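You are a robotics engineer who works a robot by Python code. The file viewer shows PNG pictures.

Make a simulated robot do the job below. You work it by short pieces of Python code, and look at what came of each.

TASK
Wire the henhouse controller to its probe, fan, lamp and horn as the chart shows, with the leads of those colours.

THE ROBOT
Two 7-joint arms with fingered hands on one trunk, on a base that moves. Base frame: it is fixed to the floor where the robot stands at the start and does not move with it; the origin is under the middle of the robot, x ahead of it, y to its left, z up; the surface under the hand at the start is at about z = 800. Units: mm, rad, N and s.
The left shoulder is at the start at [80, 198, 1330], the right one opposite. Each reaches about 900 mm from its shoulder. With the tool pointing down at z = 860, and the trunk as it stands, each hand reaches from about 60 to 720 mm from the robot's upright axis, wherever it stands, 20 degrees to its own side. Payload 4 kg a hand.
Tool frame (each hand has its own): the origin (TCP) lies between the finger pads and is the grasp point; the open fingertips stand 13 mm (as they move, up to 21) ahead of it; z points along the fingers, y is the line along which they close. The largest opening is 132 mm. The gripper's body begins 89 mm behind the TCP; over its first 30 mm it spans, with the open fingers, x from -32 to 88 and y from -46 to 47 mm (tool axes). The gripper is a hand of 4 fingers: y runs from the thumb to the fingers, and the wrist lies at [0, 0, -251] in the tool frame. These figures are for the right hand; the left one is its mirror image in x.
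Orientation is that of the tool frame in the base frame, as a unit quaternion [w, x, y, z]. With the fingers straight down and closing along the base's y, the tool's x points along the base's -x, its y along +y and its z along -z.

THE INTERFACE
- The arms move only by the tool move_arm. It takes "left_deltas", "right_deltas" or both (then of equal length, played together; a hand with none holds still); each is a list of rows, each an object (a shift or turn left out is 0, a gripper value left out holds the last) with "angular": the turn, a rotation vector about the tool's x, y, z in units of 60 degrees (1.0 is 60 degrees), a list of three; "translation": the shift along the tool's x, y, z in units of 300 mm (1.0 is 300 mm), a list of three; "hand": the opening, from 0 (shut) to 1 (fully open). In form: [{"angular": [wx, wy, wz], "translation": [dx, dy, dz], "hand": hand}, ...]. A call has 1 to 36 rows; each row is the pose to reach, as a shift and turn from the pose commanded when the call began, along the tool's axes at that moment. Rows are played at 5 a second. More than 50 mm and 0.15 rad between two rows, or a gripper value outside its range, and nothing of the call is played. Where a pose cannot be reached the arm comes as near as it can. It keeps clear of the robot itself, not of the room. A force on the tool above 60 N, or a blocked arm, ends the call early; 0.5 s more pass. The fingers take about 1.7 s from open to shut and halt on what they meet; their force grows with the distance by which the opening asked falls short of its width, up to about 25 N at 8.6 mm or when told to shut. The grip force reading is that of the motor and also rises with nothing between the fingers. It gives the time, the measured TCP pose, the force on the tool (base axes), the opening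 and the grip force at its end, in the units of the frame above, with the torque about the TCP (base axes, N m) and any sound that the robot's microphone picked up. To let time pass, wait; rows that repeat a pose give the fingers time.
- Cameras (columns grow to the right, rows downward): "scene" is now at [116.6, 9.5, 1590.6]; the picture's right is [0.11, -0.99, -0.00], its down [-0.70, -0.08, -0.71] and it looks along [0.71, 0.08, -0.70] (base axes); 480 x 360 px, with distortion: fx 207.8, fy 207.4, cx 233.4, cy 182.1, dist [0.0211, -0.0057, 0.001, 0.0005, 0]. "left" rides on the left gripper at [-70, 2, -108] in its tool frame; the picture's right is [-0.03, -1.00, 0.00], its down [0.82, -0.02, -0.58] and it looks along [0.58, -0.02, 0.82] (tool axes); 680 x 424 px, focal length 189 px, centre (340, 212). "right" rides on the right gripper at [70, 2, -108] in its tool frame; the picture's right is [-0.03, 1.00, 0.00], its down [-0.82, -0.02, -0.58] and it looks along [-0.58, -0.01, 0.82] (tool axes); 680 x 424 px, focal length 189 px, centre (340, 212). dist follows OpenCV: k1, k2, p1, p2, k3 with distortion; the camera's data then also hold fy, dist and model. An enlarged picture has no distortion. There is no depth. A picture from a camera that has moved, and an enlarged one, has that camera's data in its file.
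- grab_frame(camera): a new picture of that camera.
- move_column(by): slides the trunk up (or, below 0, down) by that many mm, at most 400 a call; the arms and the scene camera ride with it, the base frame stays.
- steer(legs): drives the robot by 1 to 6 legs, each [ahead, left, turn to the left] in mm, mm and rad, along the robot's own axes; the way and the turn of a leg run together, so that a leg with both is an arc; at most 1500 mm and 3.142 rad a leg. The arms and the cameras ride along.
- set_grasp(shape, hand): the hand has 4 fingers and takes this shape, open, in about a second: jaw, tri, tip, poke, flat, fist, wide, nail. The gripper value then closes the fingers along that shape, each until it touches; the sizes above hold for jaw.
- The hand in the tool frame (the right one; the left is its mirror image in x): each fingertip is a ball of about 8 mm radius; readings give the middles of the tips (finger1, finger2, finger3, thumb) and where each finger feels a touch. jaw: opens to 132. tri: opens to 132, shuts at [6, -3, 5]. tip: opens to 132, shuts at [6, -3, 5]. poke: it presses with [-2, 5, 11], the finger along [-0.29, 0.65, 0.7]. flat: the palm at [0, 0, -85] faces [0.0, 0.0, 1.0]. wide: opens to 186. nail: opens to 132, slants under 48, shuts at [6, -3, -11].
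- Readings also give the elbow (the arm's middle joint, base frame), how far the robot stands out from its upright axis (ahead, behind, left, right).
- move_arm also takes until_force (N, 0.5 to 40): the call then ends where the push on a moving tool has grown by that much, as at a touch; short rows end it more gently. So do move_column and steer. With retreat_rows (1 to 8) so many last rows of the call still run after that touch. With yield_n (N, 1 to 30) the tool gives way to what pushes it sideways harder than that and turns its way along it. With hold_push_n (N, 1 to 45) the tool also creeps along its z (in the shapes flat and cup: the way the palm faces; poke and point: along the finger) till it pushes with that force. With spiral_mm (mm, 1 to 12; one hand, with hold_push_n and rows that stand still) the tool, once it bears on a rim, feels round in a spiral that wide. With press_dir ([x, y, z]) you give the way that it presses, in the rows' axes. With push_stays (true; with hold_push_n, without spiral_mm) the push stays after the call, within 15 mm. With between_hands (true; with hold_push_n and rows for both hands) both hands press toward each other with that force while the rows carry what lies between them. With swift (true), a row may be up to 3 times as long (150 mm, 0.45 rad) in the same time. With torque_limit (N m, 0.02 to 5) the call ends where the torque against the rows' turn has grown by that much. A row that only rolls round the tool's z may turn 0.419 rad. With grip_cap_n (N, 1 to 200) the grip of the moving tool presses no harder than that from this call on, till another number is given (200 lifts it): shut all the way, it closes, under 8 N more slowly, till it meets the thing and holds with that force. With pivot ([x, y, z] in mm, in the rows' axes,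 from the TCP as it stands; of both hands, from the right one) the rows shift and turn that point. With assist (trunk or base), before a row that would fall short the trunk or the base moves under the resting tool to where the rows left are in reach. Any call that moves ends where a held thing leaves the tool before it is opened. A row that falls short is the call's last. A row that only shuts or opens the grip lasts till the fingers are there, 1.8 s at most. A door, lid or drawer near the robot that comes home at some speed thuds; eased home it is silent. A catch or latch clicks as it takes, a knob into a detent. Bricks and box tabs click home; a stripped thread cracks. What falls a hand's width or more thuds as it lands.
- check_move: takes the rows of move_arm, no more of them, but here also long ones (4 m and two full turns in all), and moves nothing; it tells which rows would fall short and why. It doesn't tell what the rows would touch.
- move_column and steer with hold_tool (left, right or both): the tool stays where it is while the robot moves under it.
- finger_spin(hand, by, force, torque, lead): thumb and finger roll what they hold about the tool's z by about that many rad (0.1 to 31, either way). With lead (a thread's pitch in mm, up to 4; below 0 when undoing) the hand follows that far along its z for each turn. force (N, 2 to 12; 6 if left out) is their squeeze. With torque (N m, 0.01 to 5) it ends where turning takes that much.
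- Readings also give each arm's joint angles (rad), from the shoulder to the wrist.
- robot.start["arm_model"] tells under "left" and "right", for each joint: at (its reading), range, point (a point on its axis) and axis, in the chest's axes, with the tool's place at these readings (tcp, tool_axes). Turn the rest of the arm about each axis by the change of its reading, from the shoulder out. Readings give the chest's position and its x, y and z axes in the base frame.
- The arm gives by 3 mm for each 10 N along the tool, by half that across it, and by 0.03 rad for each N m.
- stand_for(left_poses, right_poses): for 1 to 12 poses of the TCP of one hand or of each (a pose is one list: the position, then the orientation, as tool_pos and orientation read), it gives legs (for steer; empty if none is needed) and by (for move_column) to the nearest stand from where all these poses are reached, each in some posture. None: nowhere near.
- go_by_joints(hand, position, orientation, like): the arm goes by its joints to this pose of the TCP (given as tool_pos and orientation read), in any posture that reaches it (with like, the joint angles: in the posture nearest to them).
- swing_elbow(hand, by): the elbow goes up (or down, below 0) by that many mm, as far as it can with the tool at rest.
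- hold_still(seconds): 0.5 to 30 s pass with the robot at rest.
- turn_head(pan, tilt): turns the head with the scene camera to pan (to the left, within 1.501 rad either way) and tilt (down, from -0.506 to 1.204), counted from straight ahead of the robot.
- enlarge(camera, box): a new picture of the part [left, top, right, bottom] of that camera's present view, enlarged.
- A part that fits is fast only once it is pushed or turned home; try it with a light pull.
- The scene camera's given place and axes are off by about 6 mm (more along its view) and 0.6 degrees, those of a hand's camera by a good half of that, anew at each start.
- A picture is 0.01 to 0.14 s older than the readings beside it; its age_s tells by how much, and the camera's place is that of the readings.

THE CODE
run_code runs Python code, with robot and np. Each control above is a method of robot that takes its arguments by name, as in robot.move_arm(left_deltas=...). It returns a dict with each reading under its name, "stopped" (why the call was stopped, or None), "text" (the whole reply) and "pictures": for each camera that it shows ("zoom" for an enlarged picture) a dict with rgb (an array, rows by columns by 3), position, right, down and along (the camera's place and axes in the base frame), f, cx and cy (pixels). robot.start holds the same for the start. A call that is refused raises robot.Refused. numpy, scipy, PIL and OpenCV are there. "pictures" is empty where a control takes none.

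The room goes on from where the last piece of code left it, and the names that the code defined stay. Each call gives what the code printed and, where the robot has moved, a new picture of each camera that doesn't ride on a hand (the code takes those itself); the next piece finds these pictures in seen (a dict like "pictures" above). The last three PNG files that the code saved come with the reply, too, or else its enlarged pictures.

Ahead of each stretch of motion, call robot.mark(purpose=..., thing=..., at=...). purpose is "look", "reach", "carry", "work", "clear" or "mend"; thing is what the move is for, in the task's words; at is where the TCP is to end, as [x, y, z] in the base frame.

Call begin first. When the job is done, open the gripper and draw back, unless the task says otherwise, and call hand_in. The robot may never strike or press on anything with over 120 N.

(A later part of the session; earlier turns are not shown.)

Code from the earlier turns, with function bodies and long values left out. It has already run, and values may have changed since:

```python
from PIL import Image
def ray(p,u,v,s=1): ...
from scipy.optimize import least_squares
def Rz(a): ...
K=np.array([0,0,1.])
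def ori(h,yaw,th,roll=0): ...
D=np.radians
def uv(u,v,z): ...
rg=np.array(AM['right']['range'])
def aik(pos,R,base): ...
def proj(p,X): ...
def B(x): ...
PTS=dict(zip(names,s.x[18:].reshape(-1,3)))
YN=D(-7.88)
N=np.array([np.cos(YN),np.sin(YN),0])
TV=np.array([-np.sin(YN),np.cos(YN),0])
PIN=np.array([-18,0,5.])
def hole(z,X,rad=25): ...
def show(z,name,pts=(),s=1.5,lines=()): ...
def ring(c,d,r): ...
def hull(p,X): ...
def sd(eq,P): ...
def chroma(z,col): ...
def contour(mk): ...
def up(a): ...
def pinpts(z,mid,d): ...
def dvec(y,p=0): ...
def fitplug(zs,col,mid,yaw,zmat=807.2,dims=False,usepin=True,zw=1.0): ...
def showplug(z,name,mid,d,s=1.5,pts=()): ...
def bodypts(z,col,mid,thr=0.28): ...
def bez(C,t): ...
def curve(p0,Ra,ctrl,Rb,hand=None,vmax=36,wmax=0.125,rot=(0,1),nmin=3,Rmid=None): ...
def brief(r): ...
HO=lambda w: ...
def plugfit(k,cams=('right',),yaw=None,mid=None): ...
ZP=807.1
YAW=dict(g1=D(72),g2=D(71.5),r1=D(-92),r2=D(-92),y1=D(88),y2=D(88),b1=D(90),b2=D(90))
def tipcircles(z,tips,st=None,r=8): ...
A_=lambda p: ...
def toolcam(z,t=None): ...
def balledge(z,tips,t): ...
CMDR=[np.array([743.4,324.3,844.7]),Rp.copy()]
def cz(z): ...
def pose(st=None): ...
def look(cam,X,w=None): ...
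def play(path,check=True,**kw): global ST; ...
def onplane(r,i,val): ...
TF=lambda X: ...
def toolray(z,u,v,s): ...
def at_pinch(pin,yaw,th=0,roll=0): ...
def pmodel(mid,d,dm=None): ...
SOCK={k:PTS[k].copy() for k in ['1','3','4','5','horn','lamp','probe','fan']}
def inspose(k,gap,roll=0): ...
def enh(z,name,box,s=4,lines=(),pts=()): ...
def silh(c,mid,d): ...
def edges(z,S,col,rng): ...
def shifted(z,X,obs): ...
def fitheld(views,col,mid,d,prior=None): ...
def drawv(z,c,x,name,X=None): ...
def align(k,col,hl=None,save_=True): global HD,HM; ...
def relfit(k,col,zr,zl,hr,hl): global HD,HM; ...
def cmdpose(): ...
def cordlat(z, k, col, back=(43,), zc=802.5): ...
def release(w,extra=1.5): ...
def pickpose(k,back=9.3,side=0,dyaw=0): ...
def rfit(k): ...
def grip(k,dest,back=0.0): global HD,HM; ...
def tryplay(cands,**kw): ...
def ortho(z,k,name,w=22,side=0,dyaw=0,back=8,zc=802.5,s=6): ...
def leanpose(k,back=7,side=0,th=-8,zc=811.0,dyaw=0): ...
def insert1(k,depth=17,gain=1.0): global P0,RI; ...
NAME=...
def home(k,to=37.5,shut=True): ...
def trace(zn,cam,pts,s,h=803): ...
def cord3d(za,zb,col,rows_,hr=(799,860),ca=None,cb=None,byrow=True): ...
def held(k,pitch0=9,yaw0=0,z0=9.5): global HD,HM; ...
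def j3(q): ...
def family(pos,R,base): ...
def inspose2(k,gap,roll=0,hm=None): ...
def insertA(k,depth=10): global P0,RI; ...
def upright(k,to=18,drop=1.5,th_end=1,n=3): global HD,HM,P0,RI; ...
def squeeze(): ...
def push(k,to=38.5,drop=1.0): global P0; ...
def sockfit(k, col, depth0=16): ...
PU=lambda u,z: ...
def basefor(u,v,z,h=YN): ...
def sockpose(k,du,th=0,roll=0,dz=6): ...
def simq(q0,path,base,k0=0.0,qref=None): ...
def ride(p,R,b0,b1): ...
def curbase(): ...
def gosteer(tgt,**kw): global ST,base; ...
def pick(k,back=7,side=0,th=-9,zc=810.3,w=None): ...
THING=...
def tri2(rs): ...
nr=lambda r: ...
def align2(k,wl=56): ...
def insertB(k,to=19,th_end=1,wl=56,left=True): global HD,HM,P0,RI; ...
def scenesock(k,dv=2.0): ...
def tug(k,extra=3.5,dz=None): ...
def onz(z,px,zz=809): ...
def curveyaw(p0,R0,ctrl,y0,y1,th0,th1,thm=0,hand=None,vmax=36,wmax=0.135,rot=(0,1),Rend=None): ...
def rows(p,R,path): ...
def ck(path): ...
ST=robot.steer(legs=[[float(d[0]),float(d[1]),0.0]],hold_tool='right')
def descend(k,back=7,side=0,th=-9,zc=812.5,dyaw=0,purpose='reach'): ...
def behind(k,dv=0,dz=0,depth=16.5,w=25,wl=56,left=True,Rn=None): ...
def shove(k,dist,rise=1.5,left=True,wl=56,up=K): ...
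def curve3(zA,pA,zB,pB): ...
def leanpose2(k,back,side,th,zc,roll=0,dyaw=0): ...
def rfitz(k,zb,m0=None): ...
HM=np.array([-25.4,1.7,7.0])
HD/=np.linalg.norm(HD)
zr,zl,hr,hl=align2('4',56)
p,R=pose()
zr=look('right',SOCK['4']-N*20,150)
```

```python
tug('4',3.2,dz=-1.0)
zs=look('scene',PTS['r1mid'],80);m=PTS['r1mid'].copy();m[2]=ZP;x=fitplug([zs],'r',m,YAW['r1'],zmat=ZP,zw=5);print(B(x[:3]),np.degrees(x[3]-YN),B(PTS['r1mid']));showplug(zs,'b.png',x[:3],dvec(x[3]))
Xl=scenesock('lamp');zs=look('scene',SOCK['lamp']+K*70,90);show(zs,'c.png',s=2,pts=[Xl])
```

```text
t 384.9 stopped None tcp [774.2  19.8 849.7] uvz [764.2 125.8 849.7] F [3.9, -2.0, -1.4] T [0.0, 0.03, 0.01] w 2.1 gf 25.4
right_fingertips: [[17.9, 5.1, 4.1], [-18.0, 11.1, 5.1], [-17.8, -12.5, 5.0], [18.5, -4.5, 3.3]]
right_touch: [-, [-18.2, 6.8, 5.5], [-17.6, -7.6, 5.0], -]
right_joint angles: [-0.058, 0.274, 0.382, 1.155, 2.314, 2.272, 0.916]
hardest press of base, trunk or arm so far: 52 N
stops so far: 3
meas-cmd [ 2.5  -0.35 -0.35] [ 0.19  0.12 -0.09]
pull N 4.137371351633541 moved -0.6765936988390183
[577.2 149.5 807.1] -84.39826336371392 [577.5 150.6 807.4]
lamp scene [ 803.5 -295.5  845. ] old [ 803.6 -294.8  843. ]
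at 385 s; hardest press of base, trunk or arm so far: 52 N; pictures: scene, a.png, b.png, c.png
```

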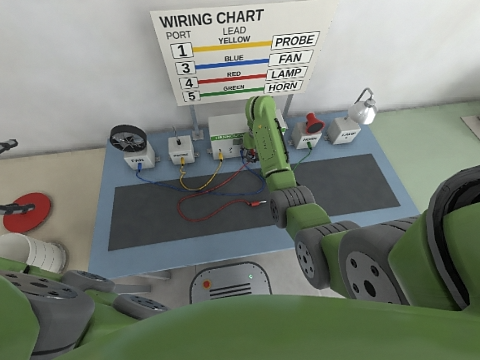

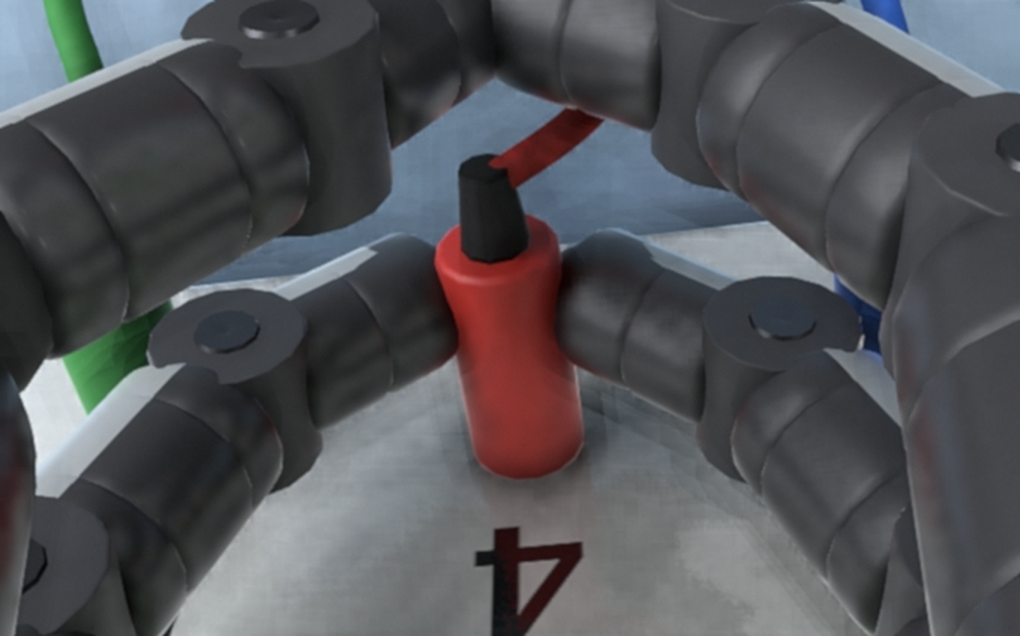

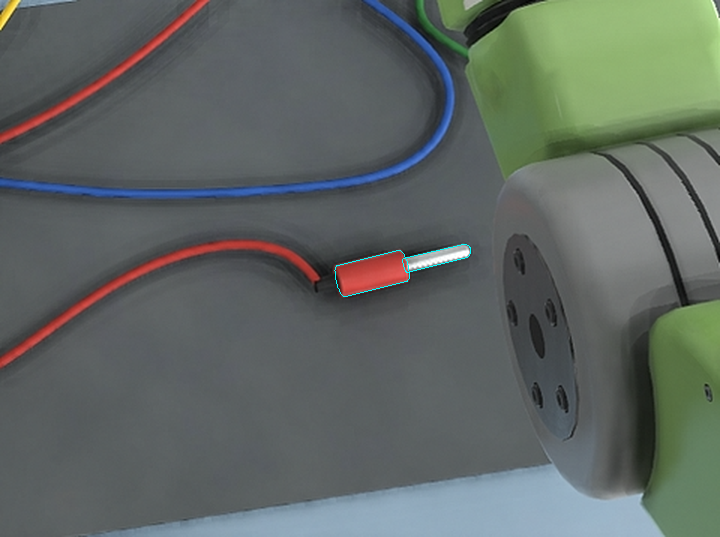

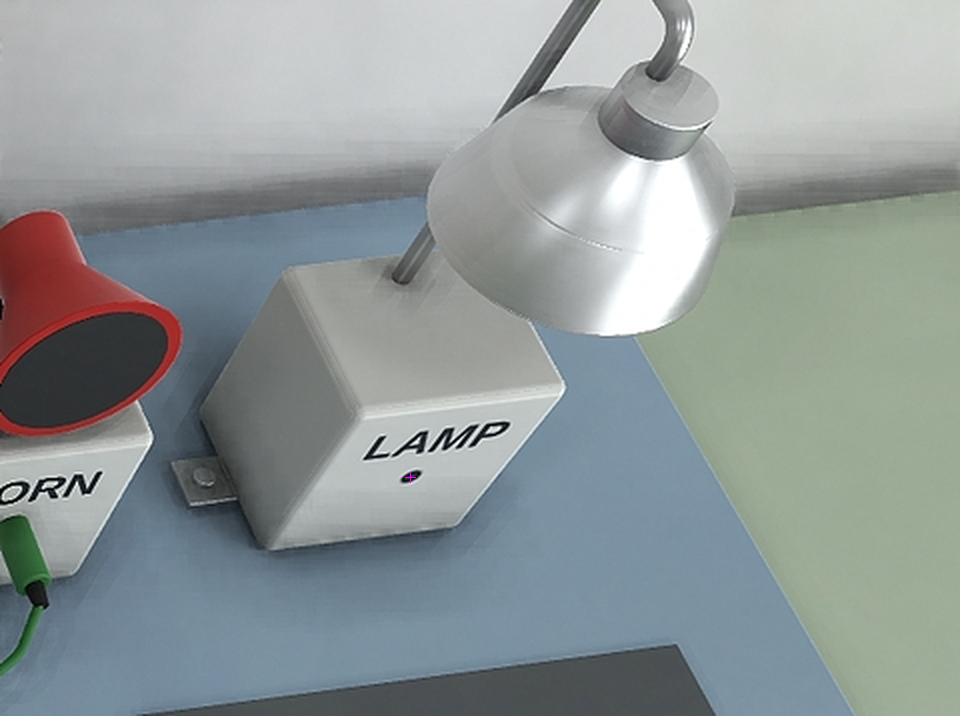

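```python
base=curbase();SOCK['lamp']=uv(803.3,Xl@TV+2.5,843.7)
pb,Rb=leanpose('r1',th=-8,zc=812.3);ph=pb+K*30;p,R=pose();W_=HO(23);p1=p+N*2.5
yaw0=np.arctan2(-R[1,0],-R[0,0])
pathA=[(p1,R,W_)]+curveyaw(p1,R,[p1-N*10+K*50,p1-N*90+K*35,ph+K*25+uv(25,-5,0),ph],yaw0,YAW['r1'],0,D(-8),D(-1),hand=W_,vmax=30,rot=(.25,1))
QA=simq(ST['right_joint angles'],pathA+[(pb,Rb,0)],base);print(len(pathA),QA[-2],QA[-1],j3(QA[-2]),np.minimum(QA-rg[:,0],rg[:,1]-QA).min())
pl=pb+K*55+uv(10,-25,0);Rl=ori('right',YAW['r1']+D(10),D(-4));ql=simq(QA[-1],curve(pb,Rb,[pb+K*45,pl],Rl),base)[-1];print(ql)
hm_s,hd_s=HM.copy(),HD.copy();HM=np.array([-24.3,0,8.9]);HD=np.array([-np.cos(D(7.5)),0,-np.sin(D(7.5))])
res=[]
for u_ in (240,290,330):
  for v_ in (-90,-30,30):
    for z_ in (1335,1260):
      for h_ in (0,-.3):
        b=basefor(u_,v_,z_,YN+h_);pr,Rr=ride(pl,Rl,base,b);pr[2]=pl[2];o=[]
        for ro in (52,):
            pS,RS=inspose2('lamp',12,D(ro));pH,RH=at_pinch(SOCK['lamp']-N*14,YN,0,D(ro));f=family(pH,RH,b);f2=family(pS+N*29,RS,b)
            if max(np.hypot(f[0],f[1]),np.hypot(f2[0],f2[1]))>640: continue
            pa=curve(pr,Rr,[pS-N*40+K*20,pS],RS,vmax=60,wmax=.25)+[(pS+N*29,RS,0),(pH,RH,0)];Q=simq(ql,pa,b);M=np.minimum(Q-rg[:,0],rg[:,1]-Q)
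            res.append((M.min().round(2),int(M.min(0).argmin())+1,u_,v_,z_,h_,round(np.hypot(f2[0],f2[1])),Q[-3].round(2),Q[-1].round(2)))
for r in sorted(res,key=lambda r:-r[0])[:14]: print(r)
```

```text
14 [-0.14 -0.23  0.26  1.95  2.23  2.6   2.17] [-0.14 -0.19  0.14  1.94  2.36  2.42  2.3 ] (array([  42., -203., -163.]), array([  83., -197., -330.]), array([ 374., -156., -240.])) 0.12599949506380437
[-0.11 -0.27  0.44  1.87  1.94  2.84  1.73]
(np.float64(-0.06), 6, 330, 30, 1335, -0.3, 634, array([ 0.36,  0.48,  0.33,  0.57,  2.55,  2.8 , -0.29]), array([0.34, 0.64, 0.03, 0.72, 2.9 , 2.5 , 0.02]))
(np.float64(-0.09), 6, 290, 30, 1335, 0, 627, array([ 0.71,  0.4 ,  0.49,  0.47,  2.48,  2.84, -0.39]), array([ 0.68,  0.55,  0.14,  0.72,  2.8 ,  2.6 , -0.08]))
(np.float64(-0.09), 5, 330, -30, 1335, -0.3, 606, array([ 0.26,  0.3 ,  0.36,  0.83,  2.56,  2.89, -0.21]), array([0.24, 0.48, 0.05, 0.98, 2.95, 2.52, 0.16]))
(np.float64(-0.11), 5, 290, -90, 1335, 0, 572, array([ 0.5 ,  0.12,  0.41,  1.03,  2.55,  2.95, -0.16]), array([0.48, 0.33, 0.03, 1.23, 2.97, 2.55, 0.25]))
(np.float64(-0.11), 6, 290, -30, 1335, 0, 597, array([ 0.61,  0.19,  0.58,  0.69,  2.48,  2.93, -0.32]), array([0.59, 0.39, 0.14, 0.99, 2.85, 2.63, 0.05]))
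(np.float64(-0.12), 6, 330, 30, 1335, 0, 601, array([ 0.76,  0.18,  0.81,  0.34,  2.38,  2.9 , -0.5 ]), array([ 0.74,  0.31,  0.43,  0.71,  2.64,  2.77, -0.25]))
(np.float64(-0.15), 6, 330, -30, 1335, 0, 570, array([ 0.66, -0.04,  0.9 ,  0.56,  2.41,  2.96, -0.42]), array([ 0.64,  0.17,  0.38,  0.99,  2.71,  2.79, -0.1 ]))
(np.float64(-0.17), 5, 240, -30, 1335, 0, 633, array([ 0.56,  0.52,  0.17,  0.75,  2.7 ,  2.72, -0.09]), array([ 0.53,  0.65, -0.01,  0.76,  3.03,  2.38,  0.2 ]))
(np.float64(-0.18), 6, 330, -90, 1335, 0, 544, array([ 0.55, -0.14,  0.75,  0.92,  2.45,  3.02, -0.29]), array([0.52, 0.2 , 0.05, 1.39, 2.84, 2.71, 0.13]))
(np.float64(-0.2), 5, 330, -90, 1335, -0.3, 584, array([0.15, 0.26, 0.19, 1.13, 2.7 , 2.83, 0.01]), array([0.13, 0.38, 0.03, 1.16, 3.06, 2.44, 0.35]))
(np.float64(-0.22), 5, 290, -30, 1335, -0.3, 636, array([ 0.22,  0.57,  0.08,  0.79,  2.76,  2.66, -0.01]), array([ 0.2 ,  0.68, -0.05,  0.76,  3.08,  2.32,  0.25]))
(np.float64(-0.24), 5, 240, -90, 1335, 0, 610, array([0.45, 0.41, 0.12, 1.  , 2.79, 2.71, 0.07]), array([0.43, 0.51, 0.01, 0.98, 3.1 , 2.36, 0.35]))
(np.float64(-0.29), 5, 290, -90, 1335, -0.3, 614, array([0.11, 0.46, 0.04, 1.02, 2.86, 2.63, 0.17]), array([ 0.09,  0.55, -0.04,  0.97,  3.15,  2.3 ,  0.41]))
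(np.float64(-0.38), 6, 240, -90, 1260, 0, 572, array([ 0.45,  0.14,  0.79,  0.7 ,  2.54,  3.01, -0.13]), array([0.43, 0.43, 0.13, 1.18, 2.9 , 2.7 , 0.29]))
at 385 s; hardest press of base, trunk or arm so far: 52 N; pictures: none, as the robot has not moved
```

```python
res=[]
for ro in (45,50):
 for le in (0,7):
  HD=np.array([-np.cos(D(le)),0,-np.sin(D(le))]);best=[]
  pS,RS=inspose2('lamp',12,D(ro));pH,RH=at_pinch(SOCK['lamp']-N*14,YN,0,D(ro))
  for u_ in (220,260,300,340):
   for v_ in (-100,-50,0,50):
    for z_ in (1335,1380,1425):
      for h_ in (0,-.35,.35):
        b=basefor(u_,v_,z_,YN+h_);ms=[aik(a_,R_,b)[0] for a_,R_ in ((pS,RS),(pS+N*29,RS),(pH,RH))];f2=family(pS+N*29,RS,b)
        best.append((round(min(ms),2),u_,v_,z_,h_,round(np.hypot(f2[0],f2[1])),np.round(ms,2).tolist()))
  print(ro,le);[print('   ',r) for r in sorted(best,key=lambda r:-r[0])[:5]];print('   1335:',sorted([r for r in best if r[3]==1335],key=lambda r:-r[0])[:2])
```

```text
45 0
    (np.float64(0.26), 340, 50, 1380, 0.35, 577, [0.28, 0.27, 0.26])
    (np.float64(0.24), 340, 0, 1380, 0.35, 546, [0.28, 0.26, 0.24])
    (np.float64(0.23), 260, 50, 1335, 0.35, 594, [0.24, 0.23, 0.23])
    (np.float64(0.23), 300, 50, 1380, 0.35, 596, [0.28, 0.26, 0.23])
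    (np.float64(0.22), 340, 50, 1425, 0.35, 605, [0.29, 0.27, 0.22])
   1335: [(np.float64(0.23), 260, 50, 1335, 0.35, 594, [0.24, 0.23, 0.23]), (np.float64(0.21), 340, -50, 1335, 0.35, 489, [0.23, 0.23, 0.21])]
45 7
    (np.float64(0.23), 300, 50, 1380, 0.35, 614, [0.26, 0.3, 0.23])
    (np.float64(0.23), 340, 0, 1380, 0.35, 563, [0.23, 0.27, 0.24])
    (np.float64(0.23), 340, 50, 1380, 0.35, 593, [0.23, 0.25, 0.26])
    (np.float64(0.22), 340, 50, 1425, 0.35, 621, [0.34, 0.33, 0.22])
    (np.float64(0.21), 340, -50, 1380, 0.35, 536, [0.29, 0.27, 0.21])
   1335: [(np.float64(0.2), 260, 50, 1335, 0.35, 613, [0.2, 0.24, 0.23]), (np.float64(0.19), 260, 0, 1335, 0.35, 584, [0.2, 0.25, 0.19])]
50 0
    (np.float64(0.24), 340, 50, 1380, 0.35, 597, [0.24, 0.26, 0.26])
    (np.float64(0.2), 260, 50, 1335, 0.35, 612, [0.2, 0.21, 0.2])
    (np.float64(0.2), 300, 50, 1380, 0.35, 616, [0.24, 0.23, 0.2])
    (np.float64(0.2), 340, 0, 1380, 0.35, 566, [0.25, 0.23, 0.2])
    (np.float64(0.2), 340, 0, 1425, 0.35, 596, [0.25, 0.23, 0.2])
   1335: [(np.float64(0.2), 260, 50, 1335, 0.35, 612, [0.2, 0.21, 0.2]), (np.float64(0.18), 340, -50, 1335, 0.35, 508, [0.19, 0.19, 0.18])]
50 7
    (np.float64(0.2), 300, 50, 1380, 0.35, 633, [0.23, 0.29, 0.2])
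    (np.float64(0.2), 340, 0, 1425, 0.35, 611, [0.3, 0.28, 0.2])
    (np.float64(0.19), 340, 0, 1380, 0.35, 582, [0.19, 0.24, 0.2])
    (np.float64(0.18), 300, 0, 1380, 0.35, 604, [0.24, 0.24, 0.18])
    (np.float64(0.18), 340, -50, 1380, 0.35, 555, [0.26, 0.25, 0.18])
   1335: [(np.float64(0.17), 260, 0, 1335, 0.35, 602, [0.17, 0.21, 0.17]), (np.float64(0.16), 260, 50, 1335, 0.35, 631, [0.16, 0.22, 0.2])]
at 385 s; hardest press of base, trunk or arm so far: 52 N; pictures: none, as the robot has not moved
```

```python
PTS['r1mid']=uv(574.5,150,805.7)
pb,Rb=leanpose('r1',back=8,th=-3,zc=812.3);ph=pb+K*30;p,R=pose();W_=HO(23);p1=p+N*2.5
pathA=[(p1,R,W_)]+curveyaw(p1,R,[p1-N*10+K*50,p1-N*90+K*35,ph+K*25+uv(25,-5,0),ph],yaw0,YAW['r1'],0,D(-3),D(0),hand=W_,vmax=30,rot=(.25,1))
pathA.insert(1,pathA[0])
robot.mark(purpose='reach',thing=THING['r1'],at=ph.tolist())
play(pathA)
if ST['stopped']: CMDR[1]=pose(ST)[1];CMDR[0]=cmdpose()
z=rfit('r1');ortho(look('right',PTS['r1mid']-dvec(YAW['r1'])*15,220),'r1','b.png',w=23,back=8)
```

```text
t 388.4 stopped None tcp [590.3  94.6 850.7] uvz [571.8 174.6 850.7] F [0.6, -0.2, -0.2] T [0.0, -0.03, -0.01] w 25.0 gf 0.0
right_fingertips: [[18.1, 20.3, 4.7], [-17.4, 20.1, 4.2], [-18.0, -20.5, 5.0], [18.2, -20.5, 5.6]]
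right_joint angles: [-0.215, -0.229, 0.279, 1.941, 2.107, 2.63, 2.183]
hardest press of base, trunk or arm so far: 52 N
stops so far: 3
meas-cmd [-0.24 -0.92  2.46] [ 0.14 -0.17 -0.21]
r1 [590.2   71.75 805.7 ] moved [0.56 1.93 0.  ] yaw -92.77671830520673
cord [(32, []), (38, [21.5]), (45, []), (52, [])]
at 388 s; hardest press of base, trunk or arm so far: 52 N; pictures: scene, a.png, b.png
```

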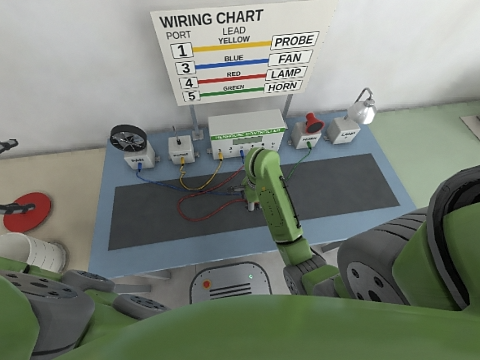

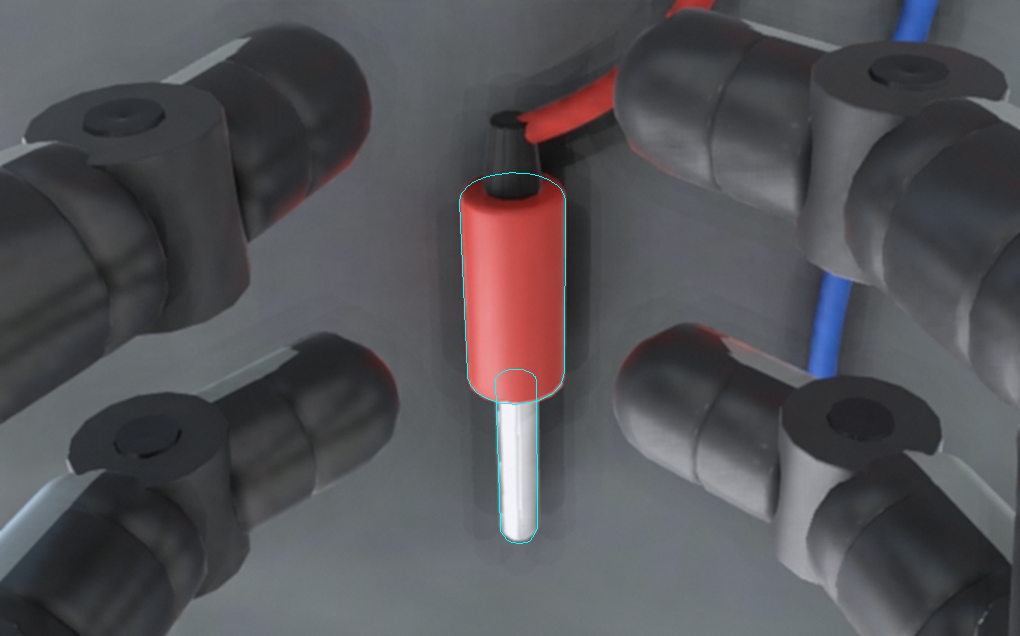

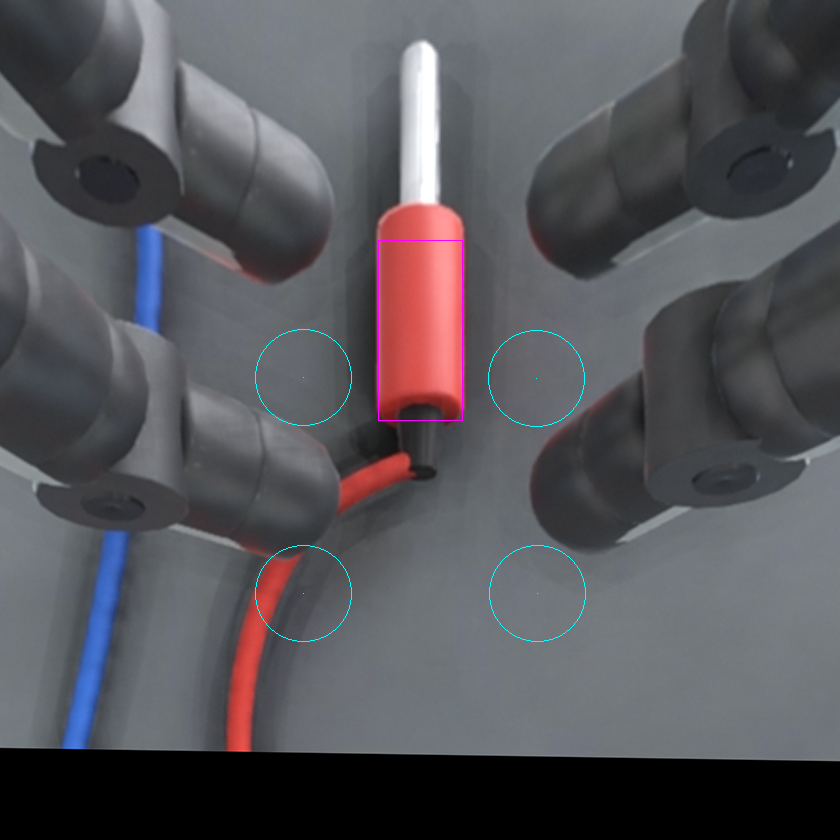

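```python
pb,Rb=leanpose('r1',back=8,side=-.5,th=-3,zc=811.5);p,R=pose()
robot.mark(purpose='reach',thing=THING['r1'],at=pb.tolist())
play(curve(p,R,[pb+K*16,pb],Rb,hand=HO(19),vmax=10,rot=(0,.6)),check=False)
m,Rm=pose(ST);print('pinch z',(m+Rm@PIN)[2])
z=look('right',PTS['r1mid'],150);showplug(z,'a.png',PTS['r1mid'],dvec(YAW['r1']))
```

```text
t 389.6 stopped None tcp [590.2  96.2 817.7] uvz [571.4 176.2 817.7] F [0.3, 0.2, 0.8] T [0.02, -0.01, 0.02] w 20.2 gf 0.1
right_fingertips: [[18.2, 17.6, 4.3], [-18.0, 17.4, 5.2], [-18.8, -17.8, 4.7], [18.0, -18.5, 4.5]]
right_touch: [-, [-22.9, 17.2, 14.5], -, -]
right_joint angles: [-0.222, -0.19, 0.166, 1.923, 2.258, 2.435, 2.351]
hardest press of base, trunk or arm so far: 52 N
stops so far: 3
meas-cmd [-0.74 -1.26  0.26] [ 0.32 -0.17 -0.34]
pinch z 811.8176450015739
at 390 s; hardest press of base, trunk or arm so far: 52 N; pictures: scene, a.png
```

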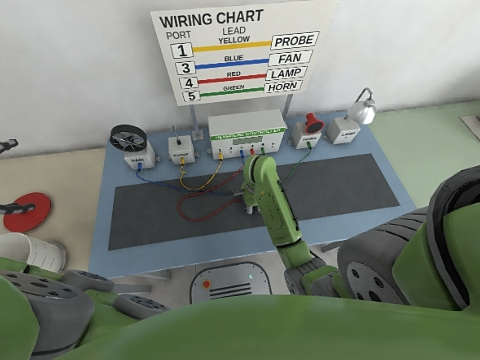

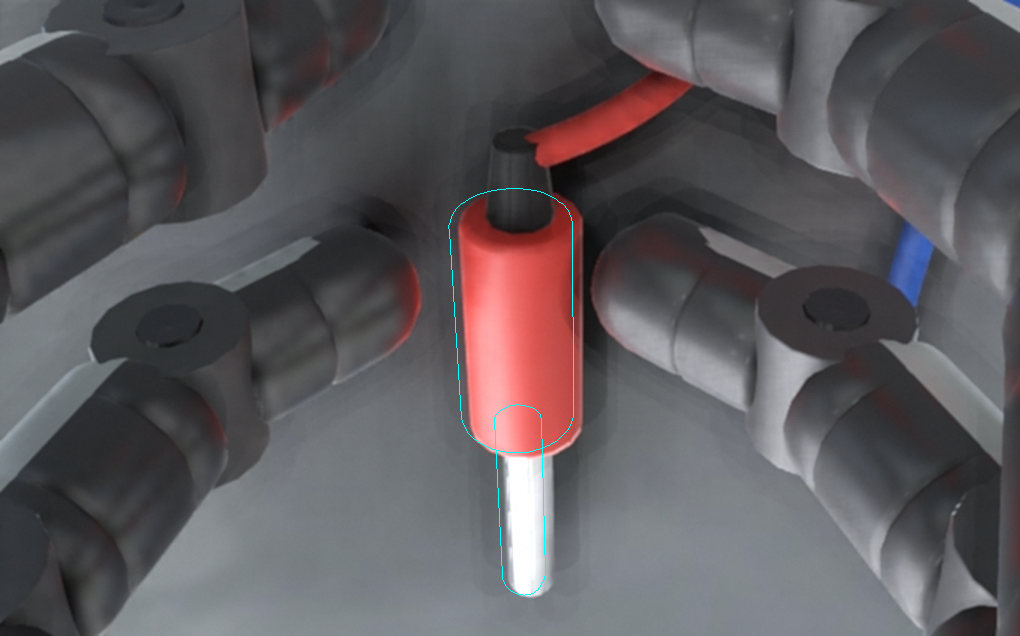

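```python
p,R=pose();p=p+K*.8+R[:,1]*1.5;play([(p,R,None),(p,R,None)],check=False);m,Rm=pose(ST);print((m+Rm@PIN)[2])
if 'right_touch' not in ST: play([(p,R,0.0)],check=False,grip_cap_n=6);z=held('r1',pitch0=3)
```

```text
t 390.3 stopped None tcp [592.4  96.4 818.7] uvz [573.6 176.7 818.7] F [-0.2, -0.4, 0.5] T [-0.01, 0.03, -0.02] w 20.2 gf 0.0
right_fingertips: [[18.2, 17.6, 4.3], [-18.0, 17.4, 5.2], [-18.8, -17.8, 4.7], [18.0, -18.5, 4.5]]
right_joint angles: [-0.222, -0.188, 0.169, 1.922, 2.253, 2.44, 2.347]
hardest press of base, trunk or arm so far: 52 N
stops so far: 3
meas-cmd [-0.04 -0.98  0.46] [ 0.32 -0.17 -0.34]
812.8176450015739
t 391.8 stopped None tcp [592.3  96.5 818.7] uvz [573.5 176.8 818.7] F [-0.1, 0.4, -0.6] T [-0.01, -0.02, -0.01] w 3.6 gf 6.3
right_mean force: [0.1, 0.11, 0.21]
right_fingertips: [[18.1, 5.9, 4.0], [-17.6, 11.4, 4.9], [-17.9, -13.4, 4.8], [18.4, -5.9, 4.4]]
right_touch: [-, [-18.2, 4.8, 5.7], [-18.8, -7.8, 7.3], -]
right_joint angles: [-0.222, -0.188, 0.169, 1.92, 2.253, 2.44, 2.347]
hardest press of base, trunk or arm so far: 52 N
stops so far: 3
meas-cmd [-0.14 -0.88  0.46] [ 0.32 -0.17 -0.34]
fit med 0.26 [155]
held [-24.84  -0.9    8.88] rel yaw -0.2 pitch 1.5 tip px [ -2.75 221.  ]
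at 392 s; hardest press of base, trunk or arm so far: 52 N; pictures: scene, a.png
```

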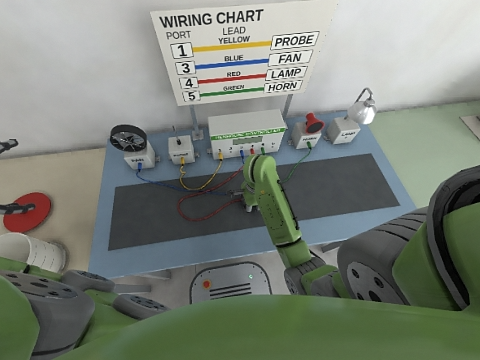

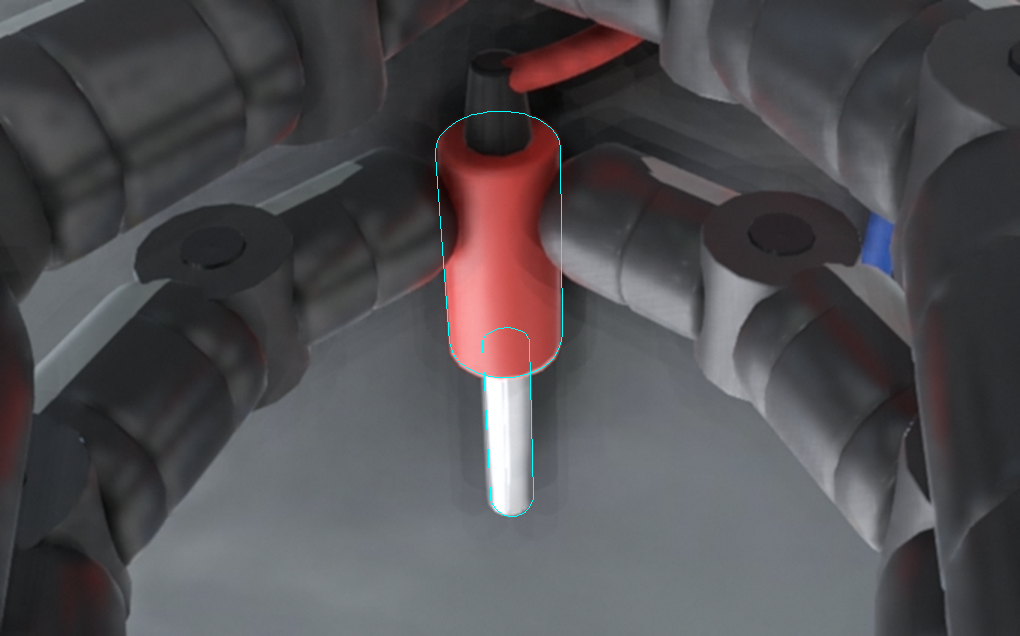

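```python
HD=np.array([-np.cos(D(2)),0,-np.sin(D(2))]);p,R=pose();base=curbase()
pl=uv(600,150,866);Rl=ori('right',YN-D(70),D(0));pathL=[(p+K*4,R,None)]+curve(p+K*4,R,[p+K*42,pl],Rl,vmax=16,rot=(.3,1));QL=simq(ST['right_joint angles'],pathL,base);print(QL[-1],np.minimum(QL-rg[:,0],rg[:,1]-QL).min())
res=[]
for ro in (48,):
  pS,RS=inspose2('lamp',12,D(ro))
  for u_,v_,h_ in [(u_,v_,h_) for u_ in (260,300) for v_ in (-40,10,60) for h_ in (.15,.35)]:
        b=basefor(u_,v_,base[3],YN+h_);pr,Rr=ride(pl,Rl,base,b);f2=family(pS+N*45,RS,b)
        if np.hypot(f2[0],f2[1])>640: continue
        pa=curve(pr,Rr,[uv(680,-200,885),pS-N*40+K*15,pS],RS,vmax=60,wmax=.25)+[(pS+N*45,RS,0)];Q=simq(QL[-1],pa,b);M=np.minimum(Q-rg[:,0],rg[:,1]-Q)
        pL=np.array(ST['left_tool_pos']);zl_=dict(cz(zl));Rz_=Rz(b[2]-base[2]);X=Rz_.T@(SOCK['lamp']-[b[0],b[1],b[3]])+[base[0],base[1],base[3]]
        res.append((M.min().round(2),int(M.min(0).argmin())+1,u_,v_,h_,round(np.hypot(f2[0],f2[1])),Q[-2].round(2),Q[-1].round(2),round(aik(pS,RS,b)[0],2),B(pr),X))
zf=robot.grab_frame(camera='left')['pictures']['left'];zf['cam']='left'
for r in sorted(res,key=lambda r:-r[0]): print(r[:-1],proj(cz(zf),r[-1]).round())
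Image.fromarray(np.asarray(zf['rgb']).astype(np.uint8)).save('a.png')
```

```text
[-0.16 -0.21  0.41  1.82  1.97  2.73  1.78] 0.1336955653030545
(np.float64(-0.03), 6, 260, 60, 0.15, 632, array([ 0.94,  0.42,  0.41,  0.6 ,  2.52,  2.78, -0.34]), array([ 0.88,  0.73,  0.04,  0.58,  2.74,  2.54, -0.13]), np.float64(0.22), array([675.9, -26.3, 866. ])) [330. 308.]
(np.float64(-0.04), 6, 260, -40, 0.15, 581, array([ 0.78,  0.12,  0.46,  1.  ,  2.55,  2.87, -0.19]), array([0.72, 0.37, 0.19, 1.  , 2.73, 2.69, 0.01]), np.float64(0.17), array([ 675.9, -126.3,  866. ])) [329. 297.]
(np.float64(-0.05), 6, 260, 10, 0.15, 605, array([ 0.86,  0.23,  0.5 ,  0.78,  2.51,  2.86, -0.3 ]), array([ 0.8 ,  0.5 ,  0.18,  0.8 ,  2.69,  2.67, -0.1 ]), np.float64(0.18), array([675.9, -76.3, 866. ])) [330. 303.]
(np.float64(-0.08), 6, 260, 60, 0.35, 626, array([ 1.22,  0.36,  0.55,  0.48,  2.4 ,  2.84, -0.5 ]), array([ 1.15,  0.64,  0.16,  0.58,  2.58,  2.68, -0.3 ]), np.float64(0.19), array([684.8,  58.1, 866. ])) [319. 331.]
(np.float64(-0.1), 6, 260, 10, 0.35, 596, array([ 1.15,  0.13,  0.72,  0.61,  2.39,  2.91, -0.47]), array([ 1.09,  0.38,  0.37,  0.73,  2.53,  2.8 , -0.29]), np.float64(0.21), array([684.8,   8.1, 866. ])) [320. 324.]
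(np.float64(-0.1), 6, 300, 60, 0.15, 607, array([ 0.99,  0.21,  0.7 ,  0.52,  2.38,  2.88, -0.5 ]), array([ 0.93,  0.45,  0.35,  0.63,  2.53,  2.77, -0.33]), np.float64(0.22), array([715.9, -26.3, 866. ])) [324. 314.]
(np.float64(-0.12), 6, 300, 10, 0.15, 579, array([ 0.92,  0.02,  0.79,  0.68,  2.39,  2.95, -0.45]), array([ 0.85,  0.26,  0.45,  0.8 ,  2.51,  2.86, -0.29]), np.float64(0.21), array([715.9, -76.3, 866. ])) [323. 309.]
(np.float64(-0.12), 6, 300, 60, 0.35, 603, array([ 1.28,  0.18,  0.81,  0.39,  2.29,  2.91, -0.63]), array([ 1.21,  0.39,  0.49,  0.53,  2.39,  2.86, -0.5 ]), np.float64(0.14), array([724.8,  58.1, 866. ])) [313. 336.]
(np.float64(-0.13), 6, 260, -40, 0.35, 570, array([ 1.07, -0.02,  0.74,  0.81,  2.41,  2.96, -0.39]), array([ 1.01,  0.24,  0.39,  0.93,  2.55,  2.86, -0.22]), np.float64(0.18), array([684.8, -41.9, 866. ])) [321. 318.]
(np.float64(-0.14), 6, 300, -40, 0.15, 553, array([ 0.83, -0.1 ,  0.74,  0.92,  2.42,  2.98, -0.36]), array([ 0.77,  0.16,  0.39,  1.04,  2.55,  2.88, -0.18]), np.float64(0.17), array([ 715.9, -126.3,  866. ])) [323. 303.]
(np.float64(-0.14), 6, 300, 10, 0.35, 572, array([ 1.21, -0.05,  0.97,  0.51,  2.3 ,  2.96, -0.59]), array([ 1.14,  0.16,  0.67,  0.64,  2.38,  2.93, -0.47]), np.float64(0.19), array([724.8,   8.1, 866. ])) [313. 330.]
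(np.float64(-0.16), 6, 300, -40, 0.35, 544, array([ 1.13, -0.22,  1.  ,  0.71,  2.32,  3.  , -0.52]), array([ 1.06,  0.01,  0.69,  0.84,  2.4 ,  2.98, -0.39]), np.float64(0.22), array([724.8, -41.9, 866. ])) [314. 323.]
at 392 s; hardest press of base, trunk or arm so far: 52 N; pictures: a.png
```

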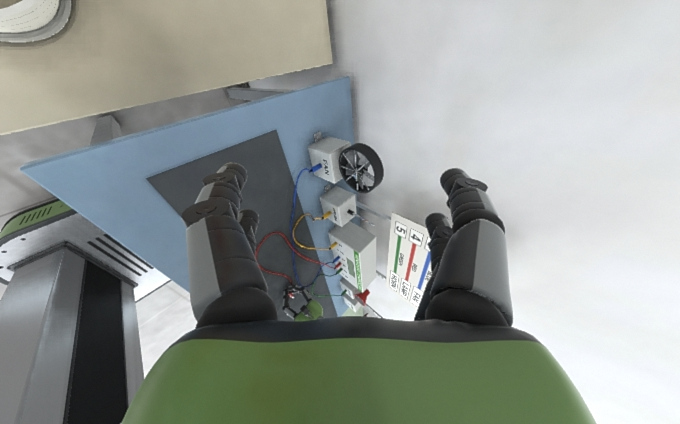

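```python
robot.mark(purpose='carry',thing=NAME['lamp'],at=pl.tolist())
play(pathL);z=held('r1',pitch0=2)
if not ST['stopped'] and 'right_touch' in ST:
    S6=basefor(255,0,base[3],YN+.15)
    robot.mark(purpose='carry',thing=NAME['lamp'],at=ride(*pose(),base,S6)[0].tolist())
    gosteer(S6);z=held('r1',pitch0=2)
    zs=look('scene',SOCK['lamp']+K*70,100);show(zs,'b.png',s=2,pts=[SOCK['lamp']]);zl=look('left',SOCK['lamp']+K*50,75);show(zl,'c.png',pts=[SOCK['lamp']])
```

```text
t 394.1 stopped None tcp [615.6  67.  866.4] uvz [600.6 150.8 866.4] F [-0.7, 0.0, -0.4] T [-0.01, 0.03, 0.0] w 4.0 gf 5.9
right_fingertips: [[18.1, 5.9, 4.0], [-17.6, 11.4, 4.9], [-17.9, -13.4, 4.8], [18.4, -5.9, 4.4]]
right_touch: [-, [-17.8, 6.7, 6.2], [-19.2, -8.2, 7.1], -]
right_joint angles: [-0.164, -0.222, 0.433, 1.81, 1.958, 2.735, 1.772]
hardest press of base, trunk or arm so far: 52 N
stops so far: 3
meas-cmd [0.7  0.68 0.4 ] [ 0.43 -0.2  -0.38]
fit med 0.26 [169]
held [-25.15  -0.98   9.22] rel yaw -0.1 pitch 2.2 tip px [ -2.68 222.65]
t 404.8 stopped None tcp [ 654.  -179.5  865.6] uvz [672.4 -88.1 865.6] F [-0.3, -0.1, -0.2] T [-0.01, -0.04, 0.0] w 4.0 gf 6.5
right_fingertips: [[18.1, 5.9, 4.0], [-17.6, 11.4, 4.9], [-17.9, -13.4, 4.8], [18.4, -5.9, 4.4]]
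right_touch: [-, [-17.7, 6.8, 5.8], [-18.9, -8.1, 6.7], -]
right_joint angles: [-0.164, -0.22, 0.429, 1.81, 1.96, 2.733, 1.775]
hardest press of base, trunk or arm so far: 52 N
stops so far: 3
base [ 257.1   -8.  1338.4] 0.020801160173526644 cmd [673.5 -88.3 866.3] ridden [673.5 -90.8 866.4] rot [ 0.25 -0.04 -0.25]
fit med 0.49 [163]
held [-24.85  -0.98   8.8 ] rel yaw -0.4 pitch 1.9 tip px [ -4.18 222.63]
at 405 s; hardest press of base, trunk or arm so far: 52 N; pictures: scene, a.png, b.png, c.png
```

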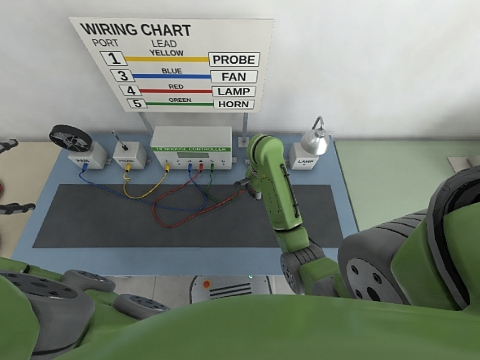

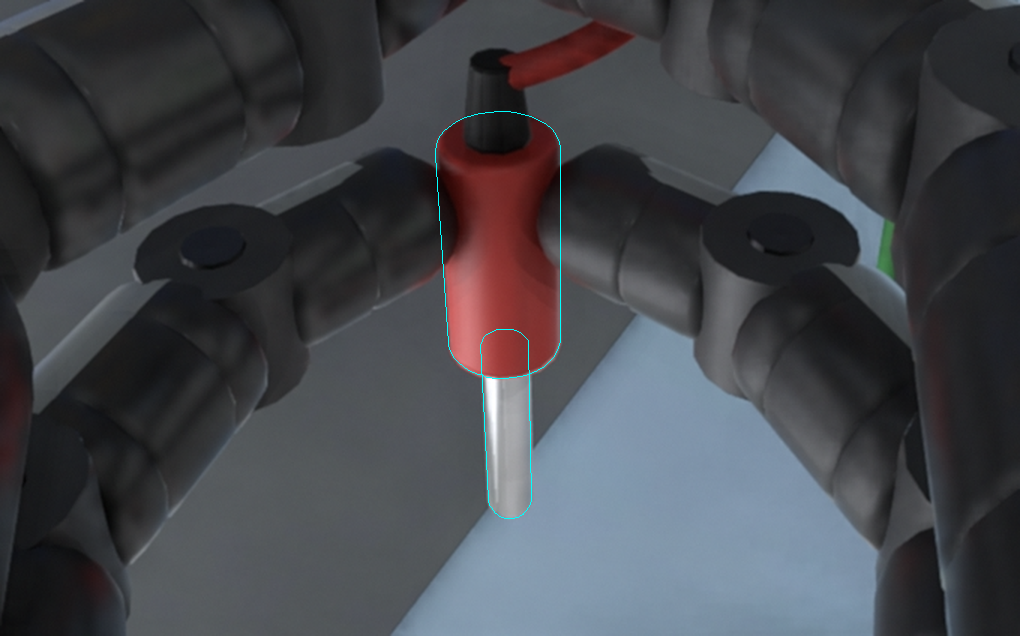

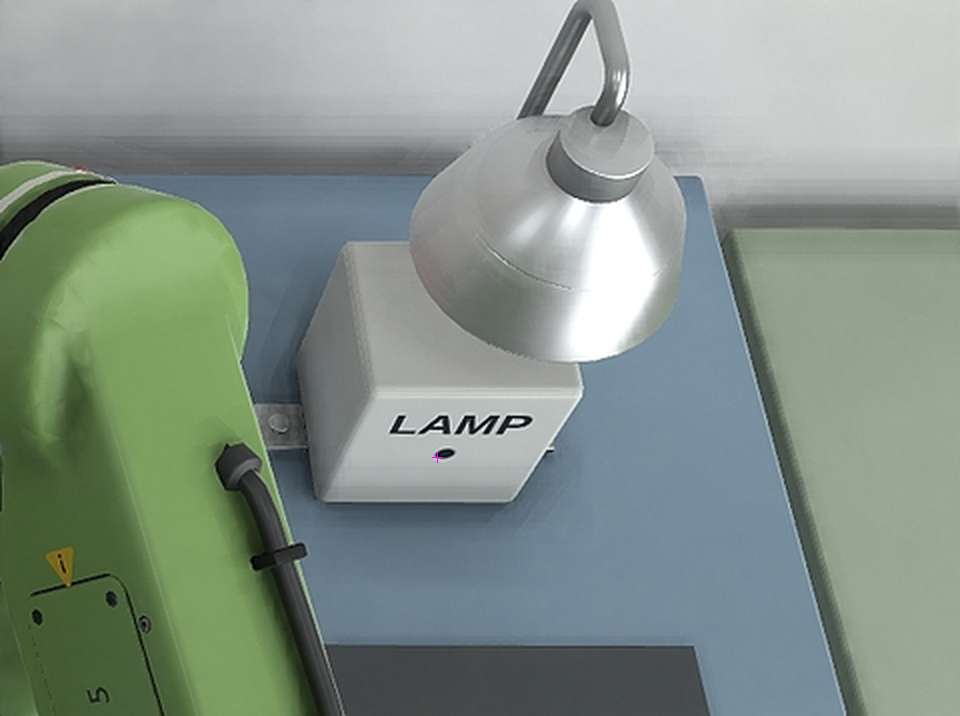

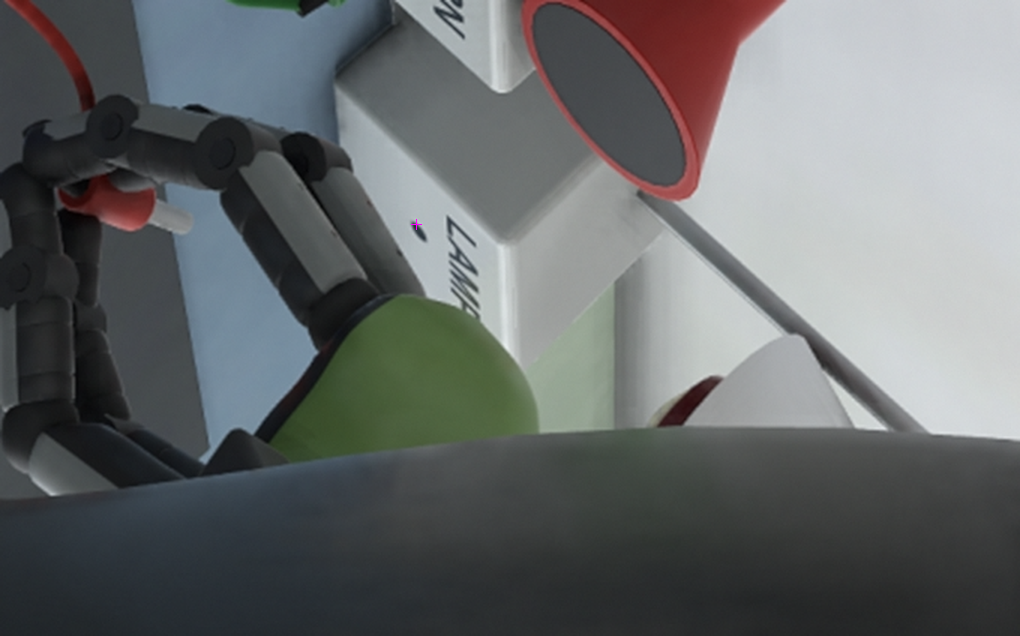

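```python
hs=hole(zs,SOCK['lamp'],25);hl=hole(zl,SOCK['lamp'],15);X,e=tri2([nr(ray(cz(zs),*hs)),nr(ray(cz(zl),*hl))]);print(B(X),e,hs*2,hl*1.5)
rimS=np.array([(410,245),(420,286),(450,316),(500,346),(560,361),(610,358),(650,335),(677,293)])/2;rimL=np.array([(790,335),(760,348),(725,378)])/1.5
def rim(x):
    t=np.linspace(0,2*np.pi,360);e1=N*np.cos(x[3])+K*np.sin(x[3]);return uv(x[0],X@TV,x[1])+x[2]*(np.outer(np.cos(t),e1)+np.outer(np.sin(t),TV))
def f(x):
    C=rim(x);o=[]
    for z_,P in ((zs,rimS),(zl,rimL)):
        q=proj(cz(z_),C);o+=[np.linalg.norm(q-pp,axis=1).min() for pp in P]
    return o
s=least_squares(f,[813,964,56,0],x_scale=[1,1,1,.02],diff_step=1e-3);print(s.x,np.degrees(s.x[3]),np.round(s.fun,1));RIM=rim(s.x)
show(zs,'a.png',s=2,lines=[proj(cz(zs),RIM)]);show(zl,'b.png',lines=[proj(cz(zl),RIM)])
print('rim rel socket',[ (B(c)-B(X)).round().tolist() for c in RIM[180:361:30]])
o,d=nr(ray(cz(zl),*(np.array([652,420])/1.5)));print('bulb edge',B(o+d*((X-o)@TV)/(d@TV))-B(X))
```

```text
[ 803.4 -295.8  845.5] [np.float64(0.6), np.float64(0.6)] [445. 454.] [419.08 232.1 ]
[813.11 969.62  48.82  -0.05] -2.90709553120881 [0.9 2.1 0.5 1.1 0.6 0.2 1.2 0.3 0.1 1.2 0.6]
rim rel socket [[-39.0, -0.0, 127.0], [-32.0, -25.0, 126.0], [-14.0, -42.0, 125.0], [10.0, -49.0, 124.0], [35.0, -42.0, 123.0], [52.0, -24.0, 122.0]]
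bulb edge [  9.8   0.  100.5]
at 405 s; hardest press of base, trunk or arm so far: 52 N; pictures: a.png, b.png
```

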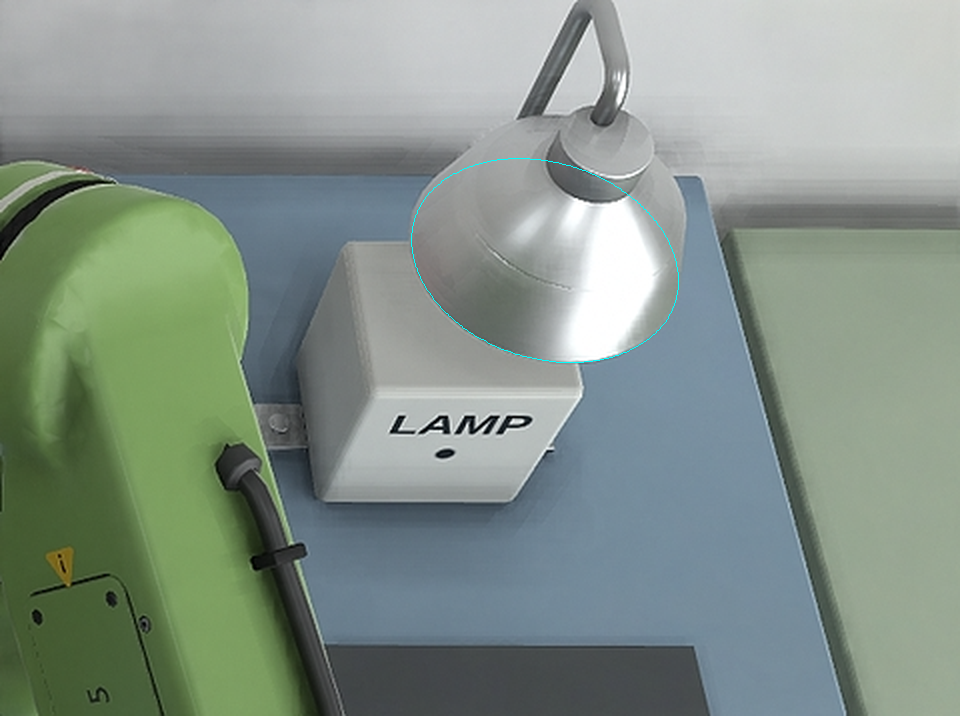

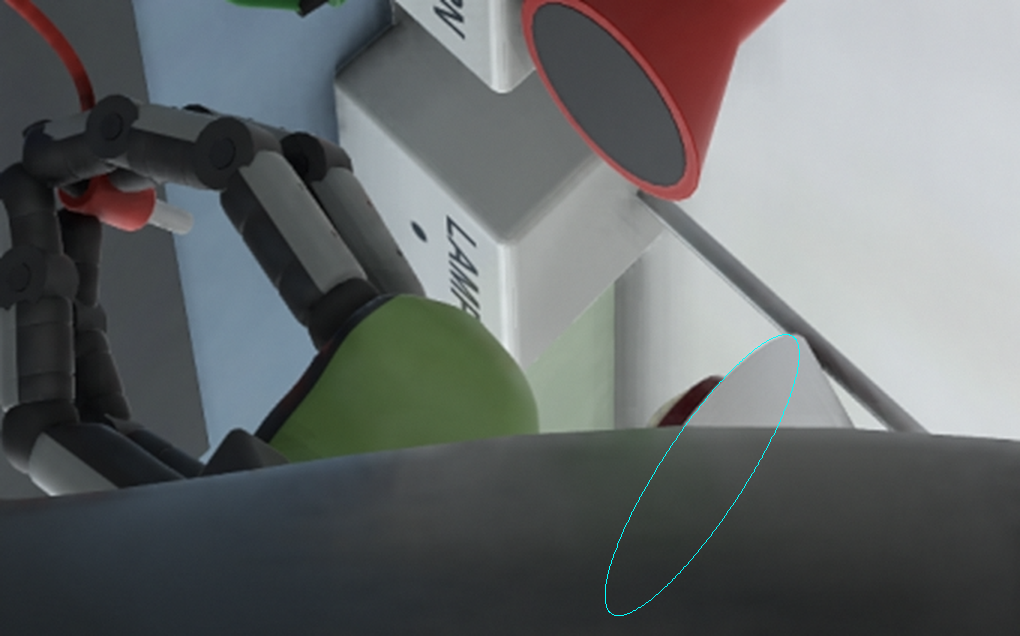

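```python
SOCK['lamp']=uv(803.4,X@TV+2,843.8);ROLL=D(50)
HP=np.array([[x_,y_,z_] for z_,xs,ys in ((-30,(-28,28),45),(-60,(-28,28),52),(-89,(-32,35),48),(-105,(-32,35),47),(-125,(-30,35),40),(-150,(-38,38),38),(-200,(-50,50),50),(-251,(-65,65),65)) for x_ in np.linspace(*xs,5) for y_ in (-ys,0,ys)]+[[-52,y_,z_] for y_ in (-18,18) for z_ in (-88,-122)])
def clear(p,R):
    P=p+HP@R.T-SOCK['lamp'];r=np.hypot(P@N-10,P@TV);h=P[:,2]
    d1=np.hypot(np.maximum(r-56,0),np.maximum(np.maximum(121-h,h-230),0));d2=np.hypot(np.maximum(r-32,0),np.maximum(np.maximum(100-h,h-125),0));return round(d1.min()),round(d2.min()),round((P[:,2]+843.8).min())
p,R=pose();pT,RT=inspose2('lamp',12,ROLL)
path=curve(p,R,[uv(680,-180,878),uv(672,-290,875),pT-N*30+K*6,pT],RT,vmax=30,wmax=.115,rot=(0,.8))
print(len(path),[clear(a_,Rr) for a_,Rr,_ in path[::2]],clear(pT,RT),clear(pT+N*42,RT))
print(ck(path+[(pT+N*s_,RT,None) for s_ in (12,24,36,50)]))
Q=simq(ST['right_joint angles'],path,base);print(Q[::3],Q[-1])
```

```text
15 [(121, 149, 897), (83, 112, 894), (46, 81, 887), (31, 61, 877), (35, 53, 866), (35, 52, 855), (34, 52, 845), (26, 36, 835)] (26, 36, 835) (11, 14, 835)
every row is in reach
[[-0.1  -0.24  0.42  1.85  2.02  2.7   1.73]
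 [ 0.23 -0.3   0.4   1.93  2.3   2.58  1.38]
 [ 0.6  -0.27  0.45  1.78  2.49  2.66  0.78]
 [ 0.81 -0.18  0.61  1.36  2.45  2.9   0.1 ]
 [ 0.87  0.    0.72  0.82  2.43  2.97 -0.34]] [ 0.85  0.22  0.47  0.81  2.54  2.87 -0.29]
at 405 s; hardest press of base, trunk or arm so far: 52 N; pictures: scene
```

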